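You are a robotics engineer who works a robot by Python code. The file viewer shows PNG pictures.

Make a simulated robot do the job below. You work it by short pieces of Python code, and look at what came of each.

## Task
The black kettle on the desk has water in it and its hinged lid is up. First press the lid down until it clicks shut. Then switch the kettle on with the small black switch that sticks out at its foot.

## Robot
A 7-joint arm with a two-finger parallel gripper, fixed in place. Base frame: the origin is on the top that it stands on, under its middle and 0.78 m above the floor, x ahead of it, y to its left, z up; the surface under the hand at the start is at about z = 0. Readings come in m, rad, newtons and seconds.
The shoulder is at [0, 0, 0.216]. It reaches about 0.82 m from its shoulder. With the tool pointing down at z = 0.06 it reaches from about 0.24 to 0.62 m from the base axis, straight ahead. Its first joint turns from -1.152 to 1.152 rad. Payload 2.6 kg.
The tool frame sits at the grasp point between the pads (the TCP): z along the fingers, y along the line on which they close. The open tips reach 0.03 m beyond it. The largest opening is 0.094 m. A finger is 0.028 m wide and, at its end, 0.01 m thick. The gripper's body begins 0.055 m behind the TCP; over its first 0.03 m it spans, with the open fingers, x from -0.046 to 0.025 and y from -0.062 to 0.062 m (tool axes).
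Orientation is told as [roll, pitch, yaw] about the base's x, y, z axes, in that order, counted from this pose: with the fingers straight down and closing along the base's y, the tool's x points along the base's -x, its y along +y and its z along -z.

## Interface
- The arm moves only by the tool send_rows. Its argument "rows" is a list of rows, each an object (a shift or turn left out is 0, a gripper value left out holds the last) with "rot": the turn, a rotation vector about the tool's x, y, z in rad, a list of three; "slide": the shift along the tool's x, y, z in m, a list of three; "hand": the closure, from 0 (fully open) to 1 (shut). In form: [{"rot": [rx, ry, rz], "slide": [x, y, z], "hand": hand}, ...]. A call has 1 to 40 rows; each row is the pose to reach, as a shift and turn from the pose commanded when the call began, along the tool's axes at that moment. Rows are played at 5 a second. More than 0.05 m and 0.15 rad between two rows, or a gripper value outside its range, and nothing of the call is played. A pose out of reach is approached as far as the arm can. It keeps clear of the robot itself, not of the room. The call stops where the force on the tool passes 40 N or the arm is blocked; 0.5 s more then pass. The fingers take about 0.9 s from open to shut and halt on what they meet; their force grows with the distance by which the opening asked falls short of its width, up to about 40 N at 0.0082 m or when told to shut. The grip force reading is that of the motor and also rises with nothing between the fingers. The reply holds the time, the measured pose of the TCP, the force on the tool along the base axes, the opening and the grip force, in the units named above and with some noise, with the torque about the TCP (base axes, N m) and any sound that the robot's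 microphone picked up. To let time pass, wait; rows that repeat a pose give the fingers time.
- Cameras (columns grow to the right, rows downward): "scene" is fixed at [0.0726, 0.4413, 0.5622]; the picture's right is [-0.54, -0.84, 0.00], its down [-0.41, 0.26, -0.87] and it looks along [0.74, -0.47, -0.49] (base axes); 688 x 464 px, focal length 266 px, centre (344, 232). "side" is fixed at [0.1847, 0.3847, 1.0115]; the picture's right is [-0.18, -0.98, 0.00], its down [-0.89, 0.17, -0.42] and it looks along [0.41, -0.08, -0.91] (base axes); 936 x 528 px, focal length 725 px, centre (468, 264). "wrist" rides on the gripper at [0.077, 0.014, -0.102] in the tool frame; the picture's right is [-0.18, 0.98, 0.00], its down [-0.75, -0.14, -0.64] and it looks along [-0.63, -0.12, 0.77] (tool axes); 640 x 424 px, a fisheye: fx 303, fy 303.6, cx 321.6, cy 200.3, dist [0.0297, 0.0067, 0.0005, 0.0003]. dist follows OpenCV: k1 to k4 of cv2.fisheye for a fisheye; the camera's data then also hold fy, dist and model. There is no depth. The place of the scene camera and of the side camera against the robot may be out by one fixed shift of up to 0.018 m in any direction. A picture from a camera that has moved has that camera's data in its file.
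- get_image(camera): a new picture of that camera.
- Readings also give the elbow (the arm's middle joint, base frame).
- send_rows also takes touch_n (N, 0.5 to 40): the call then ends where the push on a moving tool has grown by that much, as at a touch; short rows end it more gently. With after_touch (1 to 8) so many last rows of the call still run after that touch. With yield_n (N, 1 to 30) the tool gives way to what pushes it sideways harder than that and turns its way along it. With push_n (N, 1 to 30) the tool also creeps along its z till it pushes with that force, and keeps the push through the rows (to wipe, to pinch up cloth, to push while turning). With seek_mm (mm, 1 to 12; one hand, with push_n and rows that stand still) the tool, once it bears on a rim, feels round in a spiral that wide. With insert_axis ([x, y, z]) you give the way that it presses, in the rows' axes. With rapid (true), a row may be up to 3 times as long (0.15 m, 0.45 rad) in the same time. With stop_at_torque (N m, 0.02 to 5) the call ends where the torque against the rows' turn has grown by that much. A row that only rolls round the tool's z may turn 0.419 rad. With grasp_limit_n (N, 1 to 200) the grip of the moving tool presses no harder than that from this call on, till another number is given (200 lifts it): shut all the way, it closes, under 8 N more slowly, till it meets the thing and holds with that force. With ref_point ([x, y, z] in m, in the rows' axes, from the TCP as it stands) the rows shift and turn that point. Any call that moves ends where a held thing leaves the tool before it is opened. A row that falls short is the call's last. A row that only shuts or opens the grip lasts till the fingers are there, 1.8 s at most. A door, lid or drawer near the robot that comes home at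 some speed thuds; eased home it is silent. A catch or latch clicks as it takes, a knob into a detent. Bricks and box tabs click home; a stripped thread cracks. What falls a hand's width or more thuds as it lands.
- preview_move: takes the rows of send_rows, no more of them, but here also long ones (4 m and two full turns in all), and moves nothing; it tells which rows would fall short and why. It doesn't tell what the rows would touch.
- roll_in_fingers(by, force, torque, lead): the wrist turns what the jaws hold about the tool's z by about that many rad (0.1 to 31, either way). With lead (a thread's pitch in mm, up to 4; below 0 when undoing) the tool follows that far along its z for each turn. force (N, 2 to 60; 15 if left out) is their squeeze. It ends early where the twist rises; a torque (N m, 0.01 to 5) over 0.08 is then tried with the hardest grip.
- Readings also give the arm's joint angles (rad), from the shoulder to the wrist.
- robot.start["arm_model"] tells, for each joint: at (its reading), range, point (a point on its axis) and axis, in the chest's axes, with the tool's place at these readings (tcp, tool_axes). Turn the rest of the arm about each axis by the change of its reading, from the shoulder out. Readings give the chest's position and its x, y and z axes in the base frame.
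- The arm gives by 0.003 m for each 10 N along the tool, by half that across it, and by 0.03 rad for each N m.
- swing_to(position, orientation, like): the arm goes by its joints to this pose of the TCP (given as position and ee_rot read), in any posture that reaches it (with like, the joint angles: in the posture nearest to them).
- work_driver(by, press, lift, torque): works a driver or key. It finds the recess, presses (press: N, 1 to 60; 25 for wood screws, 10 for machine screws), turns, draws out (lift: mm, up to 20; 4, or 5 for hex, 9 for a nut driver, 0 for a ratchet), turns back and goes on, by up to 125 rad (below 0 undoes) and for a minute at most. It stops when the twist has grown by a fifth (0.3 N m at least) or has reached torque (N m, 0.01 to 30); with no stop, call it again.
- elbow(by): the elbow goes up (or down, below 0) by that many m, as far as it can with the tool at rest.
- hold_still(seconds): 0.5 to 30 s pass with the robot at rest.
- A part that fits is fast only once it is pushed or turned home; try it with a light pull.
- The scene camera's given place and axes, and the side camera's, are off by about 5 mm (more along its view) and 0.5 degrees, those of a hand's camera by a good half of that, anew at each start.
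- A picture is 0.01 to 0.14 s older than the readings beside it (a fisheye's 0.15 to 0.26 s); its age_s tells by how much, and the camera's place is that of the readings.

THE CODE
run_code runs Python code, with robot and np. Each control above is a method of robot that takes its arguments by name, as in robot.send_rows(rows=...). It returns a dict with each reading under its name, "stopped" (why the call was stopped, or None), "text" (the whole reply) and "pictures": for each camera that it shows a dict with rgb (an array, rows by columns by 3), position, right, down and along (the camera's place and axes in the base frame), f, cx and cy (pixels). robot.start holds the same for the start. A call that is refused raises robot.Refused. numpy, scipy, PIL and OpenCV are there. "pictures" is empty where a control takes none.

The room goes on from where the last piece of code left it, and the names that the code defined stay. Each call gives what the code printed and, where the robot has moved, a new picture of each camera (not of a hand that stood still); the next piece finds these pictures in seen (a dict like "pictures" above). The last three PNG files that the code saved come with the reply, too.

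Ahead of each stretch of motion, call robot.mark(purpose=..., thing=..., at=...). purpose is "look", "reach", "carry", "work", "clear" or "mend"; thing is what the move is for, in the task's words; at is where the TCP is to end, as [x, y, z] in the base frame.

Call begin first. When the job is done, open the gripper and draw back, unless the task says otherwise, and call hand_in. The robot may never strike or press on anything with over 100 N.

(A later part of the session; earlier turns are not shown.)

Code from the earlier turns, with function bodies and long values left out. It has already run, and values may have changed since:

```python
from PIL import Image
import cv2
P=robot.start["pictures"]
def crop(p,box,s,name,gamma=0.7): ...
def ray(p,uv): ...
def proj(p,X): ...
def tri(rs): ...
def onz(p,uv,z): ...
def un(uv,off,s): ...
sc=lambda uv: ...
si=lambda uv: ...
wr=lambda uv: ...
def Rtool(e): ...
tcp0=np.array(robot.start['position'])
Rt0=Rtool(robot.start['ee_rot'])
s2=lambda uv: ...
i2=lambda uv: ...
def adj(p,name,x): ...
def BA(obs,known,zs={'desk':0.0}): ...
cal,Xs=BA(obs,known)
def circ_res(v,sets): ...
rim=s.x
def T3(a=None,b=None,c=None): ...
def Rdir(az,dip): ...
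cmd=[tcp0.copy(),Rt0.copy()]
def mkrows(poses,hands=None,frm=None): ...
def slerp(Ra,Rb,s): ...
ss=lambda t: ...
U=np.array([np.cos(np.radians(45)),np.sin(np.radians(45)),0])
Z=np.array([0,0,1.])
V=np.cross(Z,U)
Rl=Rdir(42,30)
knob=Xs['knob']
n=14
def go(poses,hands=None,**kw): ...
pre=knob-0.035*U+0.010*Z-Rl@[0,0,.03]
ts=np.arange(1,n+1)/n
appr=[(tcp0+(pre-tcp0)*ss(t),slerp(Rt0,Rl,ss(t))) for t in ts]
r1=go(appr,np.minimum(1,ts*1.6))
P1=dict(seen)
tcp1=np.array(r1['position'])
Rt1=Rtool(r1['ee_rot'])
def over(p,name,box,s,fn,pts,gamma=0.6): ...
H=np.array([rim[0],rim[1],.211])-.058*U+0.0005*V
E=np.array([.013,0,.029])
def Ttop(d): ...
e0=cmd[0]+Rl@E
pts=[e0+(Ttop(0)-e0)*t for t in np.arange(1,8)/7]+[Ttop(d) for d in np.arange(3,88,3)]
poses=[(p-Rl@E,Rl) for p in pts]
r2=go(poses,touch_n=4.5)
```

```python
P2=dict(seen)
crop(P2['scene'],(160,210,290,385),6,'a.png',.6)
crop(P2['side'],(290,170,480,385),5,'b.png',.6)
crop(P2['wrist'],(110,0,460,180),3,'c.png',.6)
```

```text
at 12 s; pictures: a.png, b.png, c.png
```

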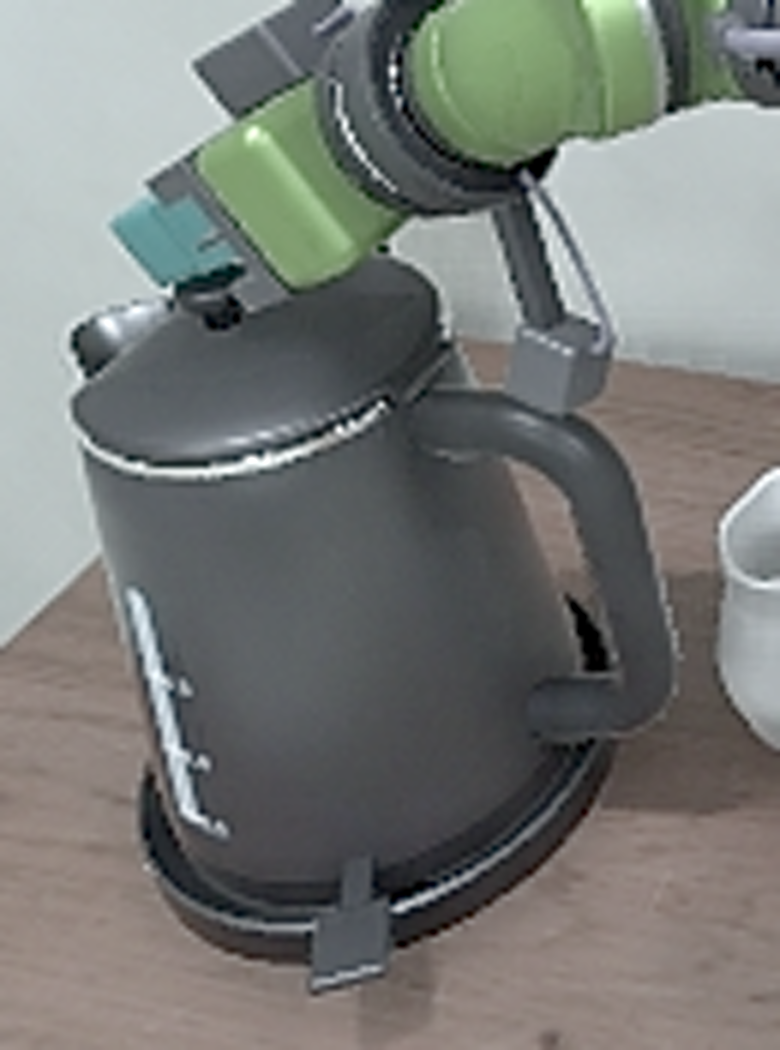

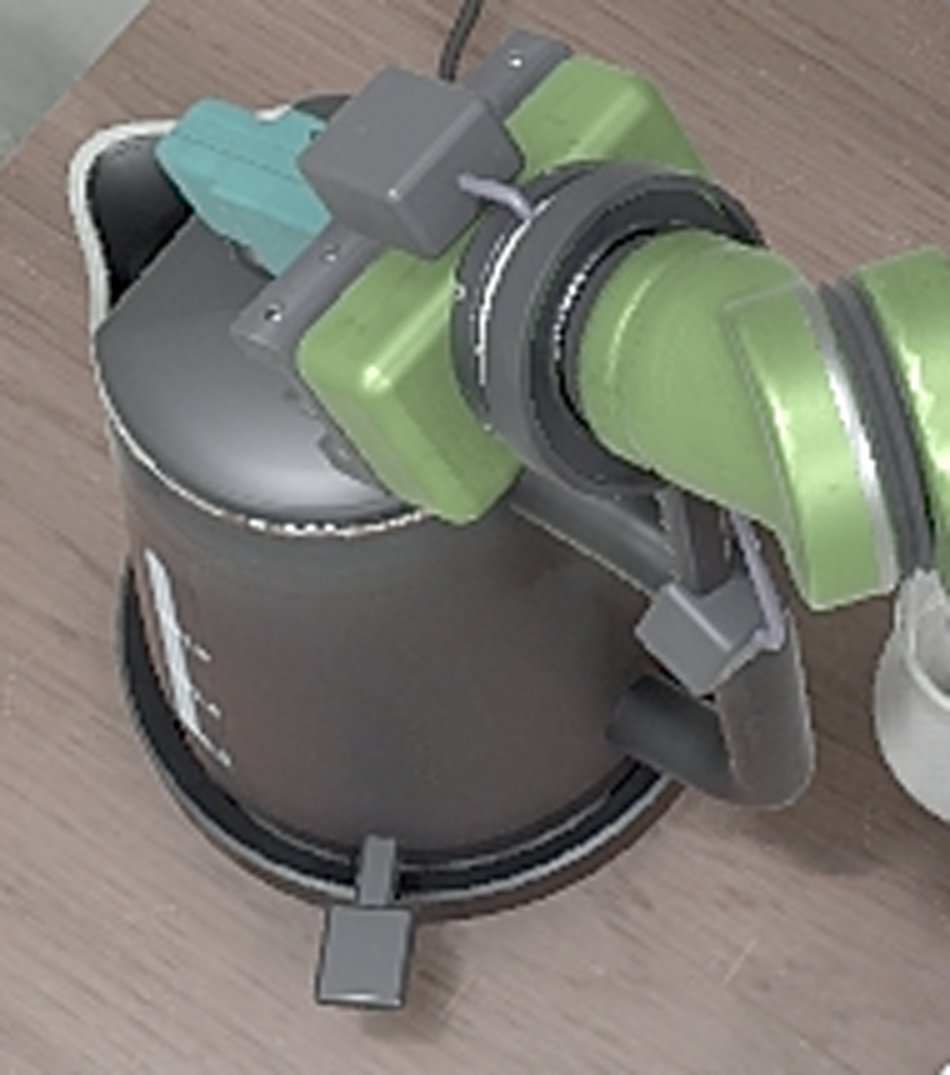

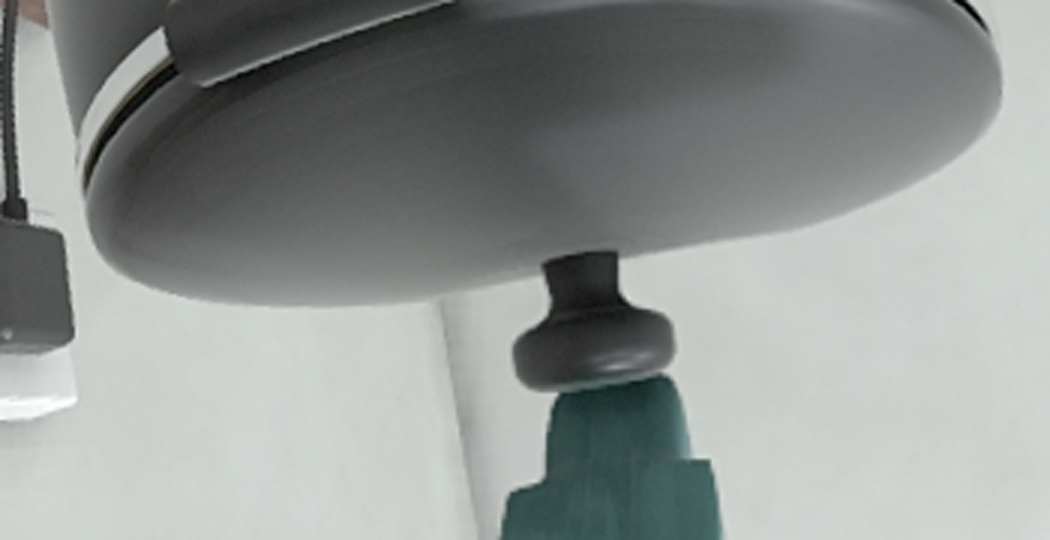

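```python
import itertools
def boxpts(x,y,z,n=6): return np.array(list(itertools.product(np.linspace(*x,n),np.linspace(*y,n),np.linspace(*z,n))))
parts={'finger':boxpts((-.014,.014),(-.016,.016),(-.055,.03)),
'body':boxpts((-.046,.03),(-.062,.062),(-.11,-.055)),
'top':boxpts((-.07,-.03),(-.024,.024),(-.105,-.055)),
'wrist':np.array([[.045*np.cos(a),.045*np.sin(a),z] for a in np.linspace(0,6.28,16) for z in np.linspace(-.25,-.11,8)]),
'cam':boxpts((.06,.11),(-.01,.04),(-.14,-.085))}
KC=np.array([rim[0]-.001,rim[1],0])
def dseg(X,a,b):
    t=np.clip((X-a)@(b-a)/((b-a)@(b-a)),0,1);return np.linalg.norm(X-a-t[:,None]*(b-a),axis=1)
def dcyl(X,c,rf,h):
    dr=np.hypot(X[:,0]-c[0],X[:,1]-c[1])-rf(np.clip(X[:,2],0,h));dz=X[:,2]-h
    return np.where((dr>0)&(dz>0),np.hypot(dr,dz),np.maximum(dr,dz))
def clear(p,R):
    out={}
    for k,q in parts.items():
        X=p+q@R.T
        d={'kettle':dcyl(X,KC,lambda z:.081-z*.09,.222),'knob':dseg(X,KC+.021*U+.22*Z,KC+.021*U+.231*Z)-.011,
        'handle':np.minimum(dseg(X,KC-.06*U+.19*Z,KC-.115*U+.185*Z),dseg(X,KC-.115*U+.185*Z,KC-.125*U+.06*Z))-.014,
        'mug':dcyl(X,(.395,.294),lambda z:.045+0*z,.1),'jug':dcyl(X,(.538,.279),lambda z:.04+0*z,.115)}
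        m=min(d,key=lambda a:d[a].min());out[k]=(m,round(float(d[m].min()),3))
    return out
swtip=(Xs['swL']+Xs['swR'])/2; swin=np.array([.5148,.4632,.038])
pad=swtip+(swin-swtip)*.42
Rs=Rdir(15,56)
e0=cmd[0]+cmd[1]@E
e3=pad+.03*Z
ctrl=[e0,e0+.06*Z-.02*U+.02*V,np.array([.475,.48,.33]),np.array([.475,.475,.19]),e3]
from math import comb
def bez(c,t): k=len(c)-1;return sum(comb(k,i)*t**i*(1-t)**(k-i)*c[i] for i in range(k+1))
n=16;ts=np.arange(1,n+1)/n
poses=[]
for t in ts:
    s_=ss(t);R=slerp(cmd[1],Rs,ss(np.clip((t-.15)/.75,0,1)))
    poses.append((bez(ctrl,s_)-R@E,R))
pp=cmd[0]
for p,R in poses:
    print(p,round(np.linalg.norm(p-pp),3),round(np.linalg.norm(p-R[:,2]*.2-[0,0,.216]),3),clear(p,R));pp=p
pe=pad-.015*Z-Rs@E
print(pad,clear(pe,Rs),np.linalg.norm(pe-Rs[:,2]*.2-[0,0,.216]))
print(robot.preview_move(rows=mkrows(poses+[(pe,Rs)]))['text'])
```

```text
[0.61   0.4397 0.27  ] 0.003 0.598 {'finger': ('knob', 0.001), 'body': ('kettle', 0.049), 'top': ('knob', 0.095), 'wrist': ('kettle', 0.083), 'cam': ('handle', 0.019)}
[0.6055 0.44   0.2772] 0.009 0.597 {'finger': ('knob', 0.008), 'body': ('kettle', 0.056), 'top': ('knob', 0.103), 'wrist': ('kettle', 0.091), 'cam': ('handle', 0.026)}
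[0.5968 0.441  0.2875] 0.014 0.594 {'finger': ('knob', 0.02), 'body': ('kettle', 0.067), 'top': ('knob', 0.114), 'wrist': ('kettle', 0.103), 'cam': ('handle', 0.039)}
[0.5832 0.4435 0.2987] 0.018 0.59 {'finger': ('knob', 0.033), 'body': ('kettle', 0.081), 'top': ('knob', 0.129), 'wrist': ('kettle', 0.119), 'cam': ('handle', 0.058)}
[0.5653 0.4474 0.3078] 0.021 0.587 {'finger': ('knob', 0.049), 'body': ('kettle', 0.094), 'top': ('kettle', 0.14), 'wrist': ('kettle', 0.138), 'cam': ('handle', 0.082)}
[0.5446 0.4522 0.3119] 0.022 0.584 {'finger': ('kettle', 0.061), 'body': ('kettle', 0.106), 'top': ('kettle', 0.146), 'wrist': ('kettle', 0.155), 'cam': ('handle', 0.107)}
[0.5237 0.4574 0.3081] 0.022 0.581 {'finger': ('kettle', 0.056), 'body': ('kettle', 0.113), 'top': ('kettle', 0.147), 'wrist': ('kettle', 0.168), 'cam': ('handle', 0.13)}
[0.5054 0.462  0.295 ] 0.023 0.578 {'finger': ('kettle', 0.049), 'body': ('kettle', 0.115), 'top': ('kettle', 0.14), 'wrist': ('handle', 0.172), 'cam': ('handle', 0.148)}
[0.4917 0.4657 0.2727] 0.026 0.576 {'finger': ('kettle', 0.044), 'body': ('handle', 0.109), 'top': ('kettle', 0.126), 'wrist': ('handle', 0.169), 'cam': ('handle', 0.156)}
[0.4837 0.4679 0.2431] 0.031 0.576 {'finger': ('kettle', 0.035), 'body': ('handle', 0.097), 'top': ('kettle', 0.106), 'wrist': ('kettle', 0.155), 'cam': ('mug', 0.15)}
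[0.4811 0.4688 0.2094] 0.034 0.577 {'finger': ('kettle', 0.034), 'body': ('kettle', 0.075), 'top': ('kettle', 0.082), 'wrist': ('kettle', 0.134), 'cam': ('mug', 0.132)}
[0.4826 0.4686 0.1754] 0.034 0.58 {'finger': ('kettle', 0.03), 'body': ('kettle', 0.052), 'top': ('kettle', 0.053), 'wrist': ('kettle', 0.111), 'cam': ('mug', 0.115)}
[0.4863 0.4677 0.1447] 0.031 0.583 {'finger': ('kettle', 0.024), 'body': ('kettle', 0.042), 'top': ('kettle', 0.032), 'wrist': ('kettle', 0.092), 'cam': ('mug', 0.101)}
[0.4903 0.4666 0.1206] 0.025 0.585 {'finger': ('kettle', 0.017), 'body': ('handle', 0.033), 'top': ('kettle', 0.024), 'wrist': ('kettle', 0.081), 'cam': ('mug', 0.092)}
[0.4932 0.4656 0.105 ] 0.016 0.585 {'finger': ('kettle', 0.013), 'body': ('handle', 0.031), 'top': ('kettle', 0.02), 'wrist': ('kettle', 0.077), 'cam': ('mug', 0.086)}
[0.4943 0.4652 0.0995] 0.006 0.585 {'finger': ('kettle', 0.011), 'body': ('kettle', 0.03), 'top': ('kettle', 0.018), 'wrist': ('kettle', 0.075), 'cam': ('mug', 0.085)}
[0.4995 0.4666 0.0382] {'finger': ('kettle', 0.007), 'body': ('kettle', 0.026), 'top': ('kettle', 0.014), 'wrist': ('kettle', 0.071), 'cam': ('mug', 0.085)} 0.5827180410664885
every row is in reach
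at 12 s; pictures: scene, wrist, side
```

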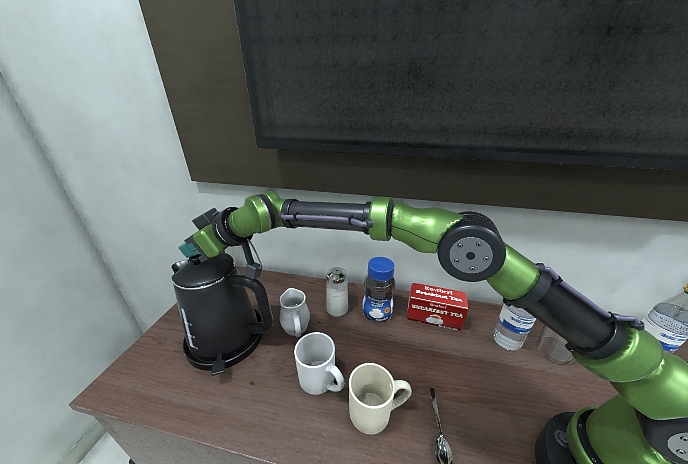

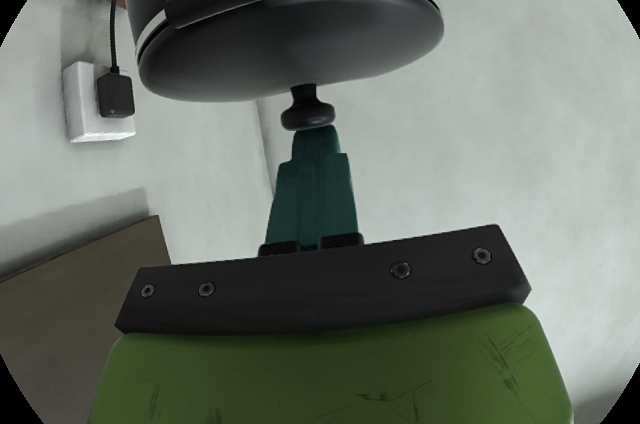

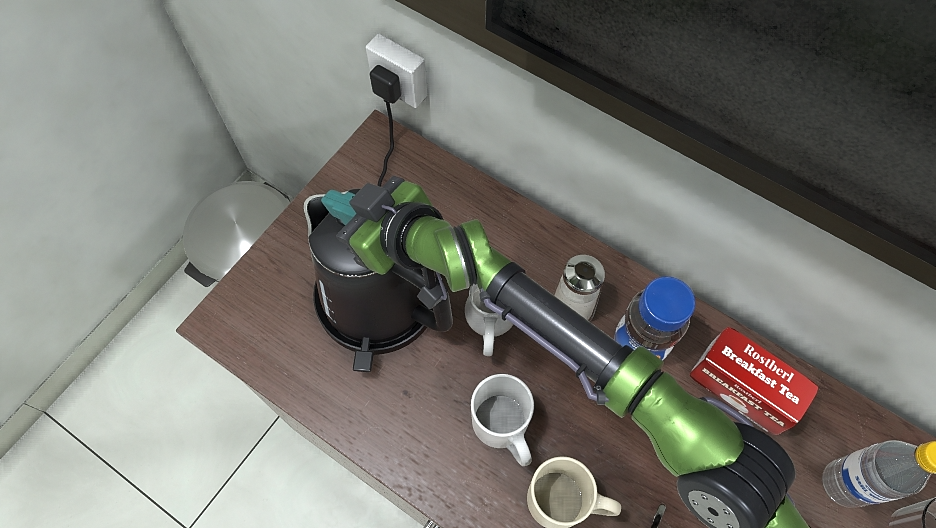

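```python
pad=swtip+(swin-swtip)*.38
Rs=Rdir(20,51)
e3=pad+.022*Z
ctrl=[e0,e0+.05*Z-.02*U+.02*V,np.array([.475,.48,.32]),np.array([.475,.475,.18]),e3]
n=15;ts=np.arange(1,n+1)/n
poses=[]
for t in ts:
    R=slerp(cmd[1],Rs,ss(np.clip((t-.15)/.75,0,1)))
    poses.append((bez(ctrl,ss(t))-R@E,R))
cl=[min(v[1] for v in clear(p,R).values()) for p,R in poses];print(cl,clear(pad-.015*Z-Rs@E,Rs))
assert min(cl[2:])>.012
robot.mark(purpose="reach",thing="kettle switch",at=poses[-1][0].tolist())
r3=go(poses)
```

```text
[0.001, 0.008, 0.019, 0.032, 0.049, 0.052, 0.044, 0.04, 0.035, 0.035, 0.032, 0.026, 0.019, 0.015, 0.013] {'finger': ('kettle', 0.01), 'body': ('kettle', 0.031), 'top': ('kettle', 0.023), 'wrist': ('mug', 0.067), 'cam': ('mug', 0.072)}
clock: 14.9
position: [0.4872, 0.4633, 0.0927]
ee_rot: [-0.009, -0.671, 0.362]
contact_force: [-0.5, 0.1, 0.0]
moment: [0.0, -0.02, 0.0]
grip_width: 0.0
finger_force: 30.5
joint angles: [-0.955, 0.986, -0.211, 1.072, -0.459, 0.607, 0.593]
elbow: [0.1628, 0.2201, 0.366]
joints allow a turn about the tool's z of: [2.618, -3.84]
chest position: [-0.0008, -0.0004, 0.2173]
chest axes: [[1.0, 0.0, 0.0], [0.0, 1.0, 0.0], [0.0, 0.0, 1.0]]
stopped: None aim [0.4908 0.4641 0.0909]
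at 15 s; pictures: scene, wrist, side
```

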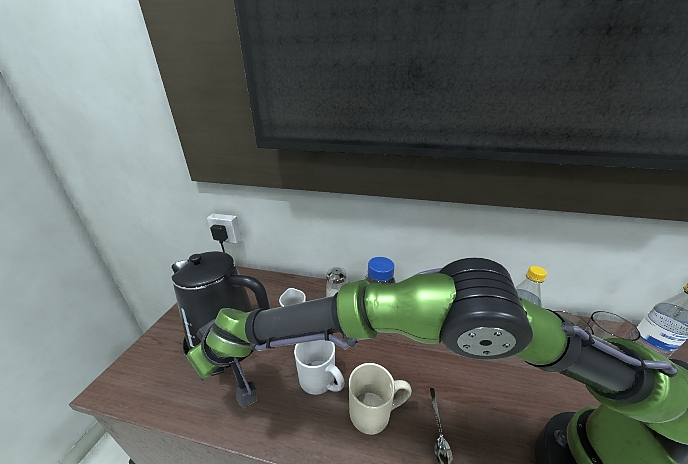

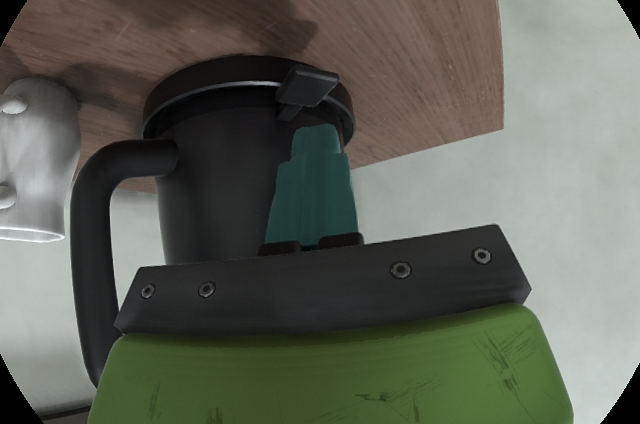

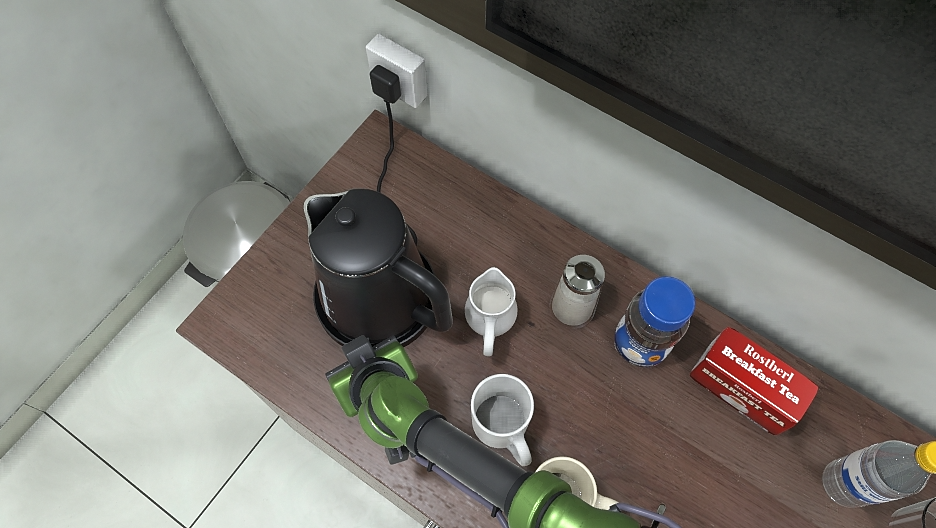

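```python
P3=dict(seen)
tcp3=np.array(r3['position']);Rt3=Rtool(r3['ee_rot'])
print(tcp3+Rt3@E,pad, P3['wrist']['position'], tcp3+Rt3@[.077,.014,-.102])
pts=[Xs['swL'],Xs['swR'],Xs['swroot'],pad,np.array([0.5168, 0.4744, 0.0386]),np.array([0.5127, 0.452 , 0.0376]),tcp3+Rt3@E]
over(P3['wrist'],'wrist',(240,40,380,160),7,'c.png',pts)
```

```text
[0.4946 0.4658 0.0619] [0.4985 0.4669 0.0382] [0.3684 0.4336 0.1241] [0.3663 0.4335 0.1246]
at 15 s; pictures: c.png
```

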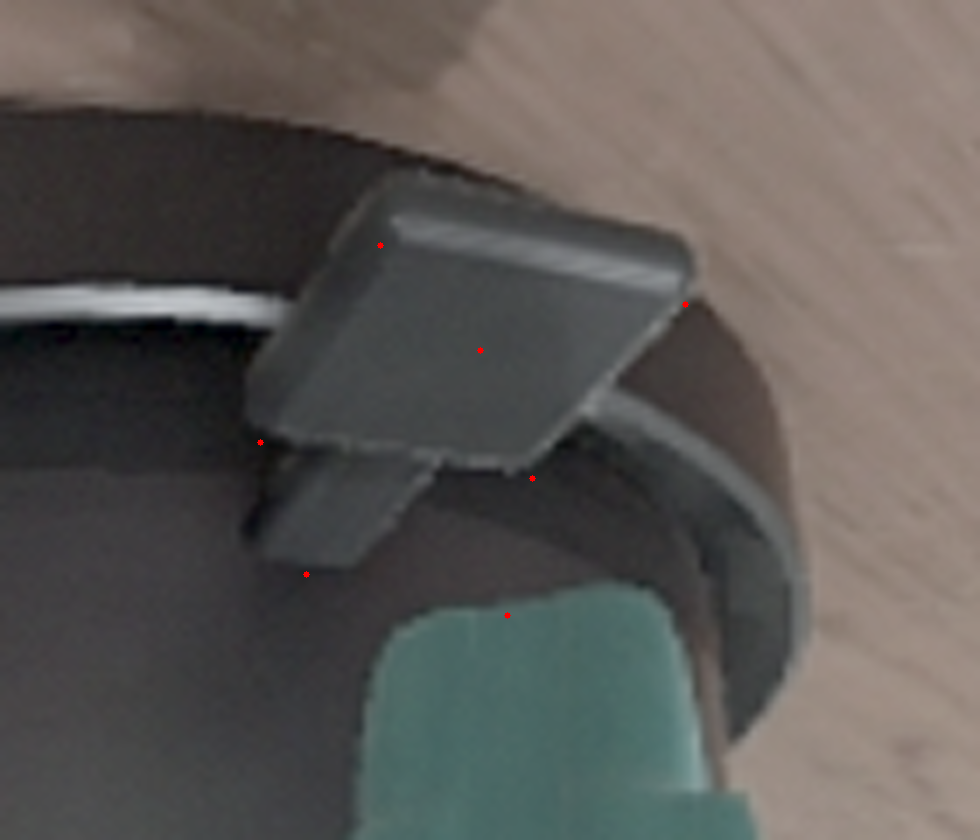

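```python
cmd[:]=[tcp3+np.array([.0007,0,0]),Rt3]
e0=cmd[0]+Rt3@E
a=pad+.004*Z
pts=[e0+(a-e0)*t for t in np.arange(1,5)/4]+[a-Z*d for d in np.arange(.002,.0215,.002)]
poses=[(p-Rt3@E,Rt3) for p in pts]
robot.mark(purpose="work",thing="kettle switch",at=poses[-1][0].tolist())
r4=go(poses,touch_n=7)
print(np.array(r4['position'])+Rtool(r4['ee_rot'])@E)
```

```text
clock: 17.8
position: [0.4908, 0.4621, 0.0631]
ee_rot: [-0.009, -0.671, 0.364]
contact_force: [-1.3, -0.1, 1.0]
moment: [-0.02, 0.0, -0.04]
grip_width: 0.0
finger_force: 30.0
joint angles: [-0.955, 1.045, -0.222, 1.058, -0.452, 0.559, 0.63]
elbow: [0.1685, 0.2288, 0.3468]
joints allow a turn about the tool's z of: [2.618, -3.84]
chest position: [-0.0008, -0.0004, 0.2173]
chest axes: [[1.0, 0.0, 0.0], [0.0, 1.0, 0.0], [0.0, 0.0, 1.0]]
heard: click
stopped in row 12: the force on the tool changed by as much as was asked; the commanded pose now lies on the row's line, as far along as the tool got
stopped: stopped in row 12: the force on the tool changed by as much as was asked; the commanded pose now lies on the row's line, as far along as the tool got aim [0.491  0.4644 0.053 ]
[0.4982 0.4647 0.0323]
at 18 s; pictures: scene, wrist, side
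```

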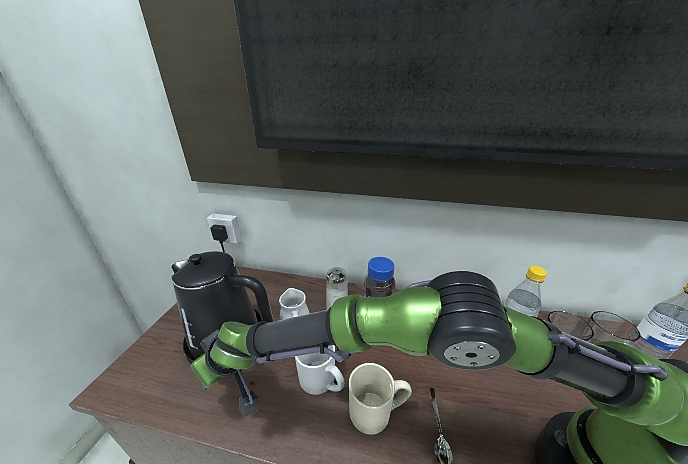

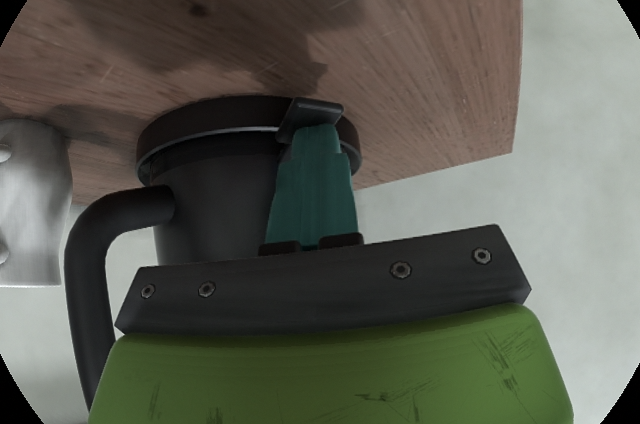

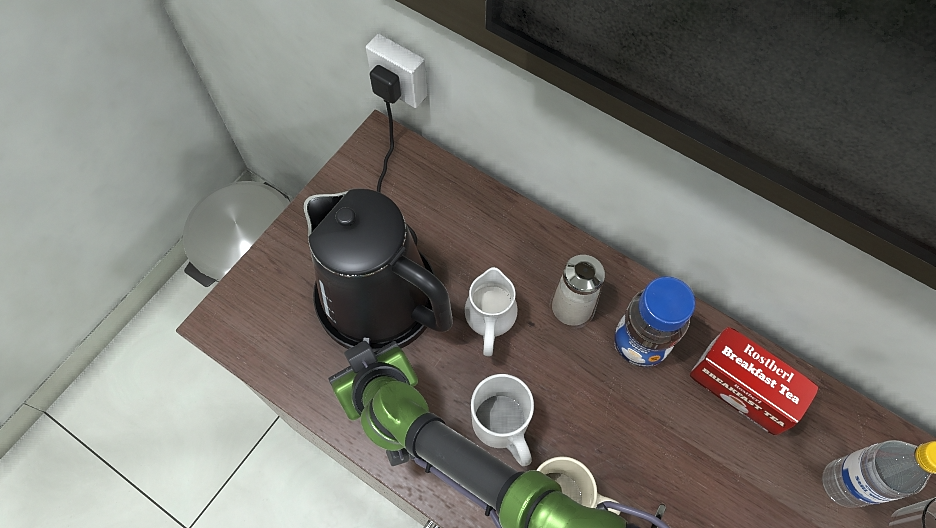

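```python
p0=cmd[0].copy();R_=cmd[1].copy()
pend=np.array([.41,.35,.26])
ctrl=[p0,p0+np.array([-.015,0,.06]),np.array([.42,.44,.19]),pend]
n=11;ts=np.arange(1,n+1)/n
poses=[(bez(ctrl,ss(t)),R_) for t in ts]
cl=[min(v[1] for v in clear(p,R).values()) for p,R in poses];print(cl)
assert min(cl)>.008
hands=1-np.clip((ts-.4)/.5,0,1)
robot.mark(purpose="clear",thing="kettle switch",at=pend.tolist())
r5=go(poses,hands)
P5={k:robot.get_image(camera=k)['pictures'][k] for k in('scene','side')}
a=np.hstack([crop(P['scene'],(160,240,290,390),5,'a.png'),crop(P5['scene'],(160,240,290,390),5,'a.png')]);Image.fromarray(a).save('a.png')
b=np.hstack([crop(P['side'],(295,175,465,385),4,'b.png'),crop(P5['side'],(295,175,465,385),4,'b.png')]);Image.fromarray(b).save('b.png')
```

```text
[0.011, 0.016, 0.024, 0.036, 0.05, 0.067, 0.07, 0.07, 0.077, 0.086, 0.09]
clock: 20.4
position: [0.4112, 0.35, 0.2594]
ee_rot: [-0.002, -0.675, 0.357]
contact_force: [-1.4, 0.1, -0.2]
moment: [0.02, -0.02, -0.03]
grip_width: 0.0938
finger_force: 0.1
joint angles: [-0.85, 0.326, -0.054, 1.611, -0.637, 0.737, 0.543]
elbow: [0.0851, 0.0923, 0.5012]
joints allow a turn about the tool's z of: [2.618, -3.665]
chest position: [-0.0008, -0.0004, 0.2173]
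chest axes: [[1.0, 0.0, 0.0], [0.0, 1.0, 0.0], [0.0, 0.0, 1.0]]
stopped: None aim [0.41 0.35 0.26]
at 20 s; pictures: scene, wrist, side, a.png, b.png
```

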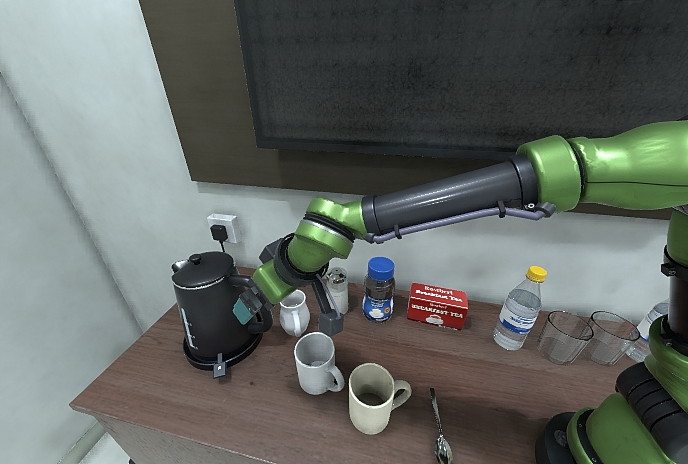

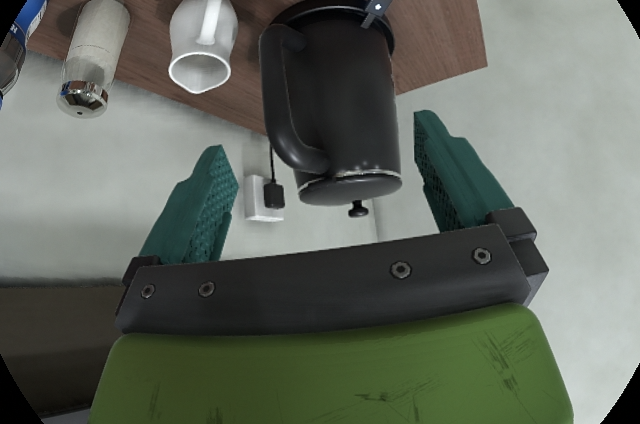

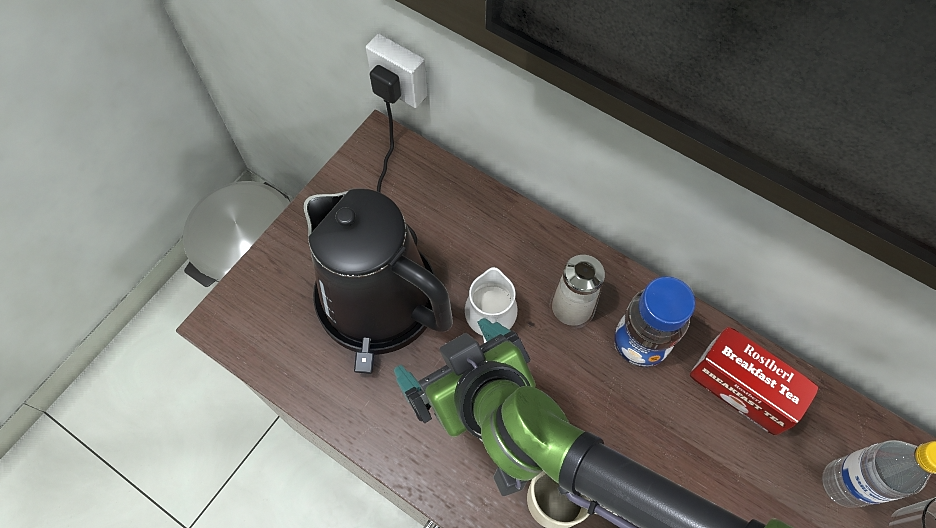

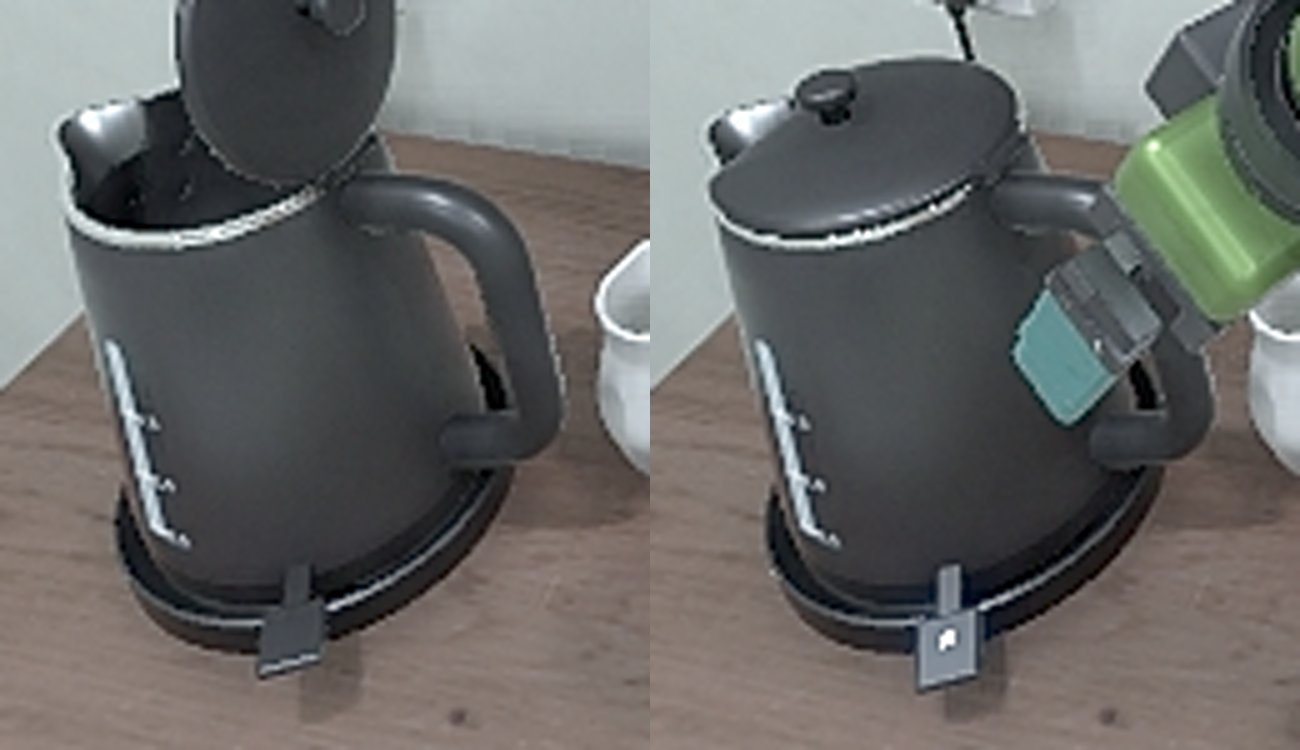

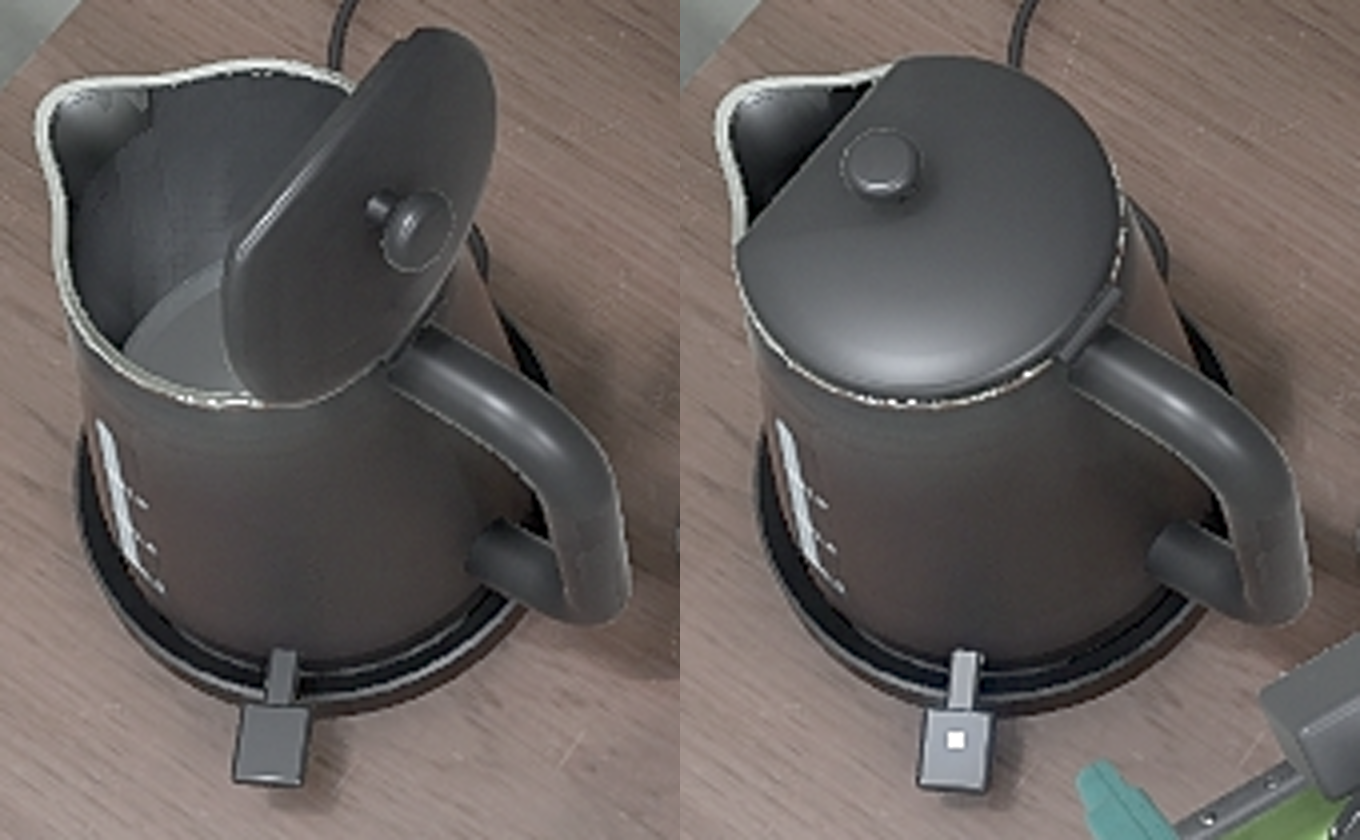

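Request:
hand_in()

```text
Handed in.
```

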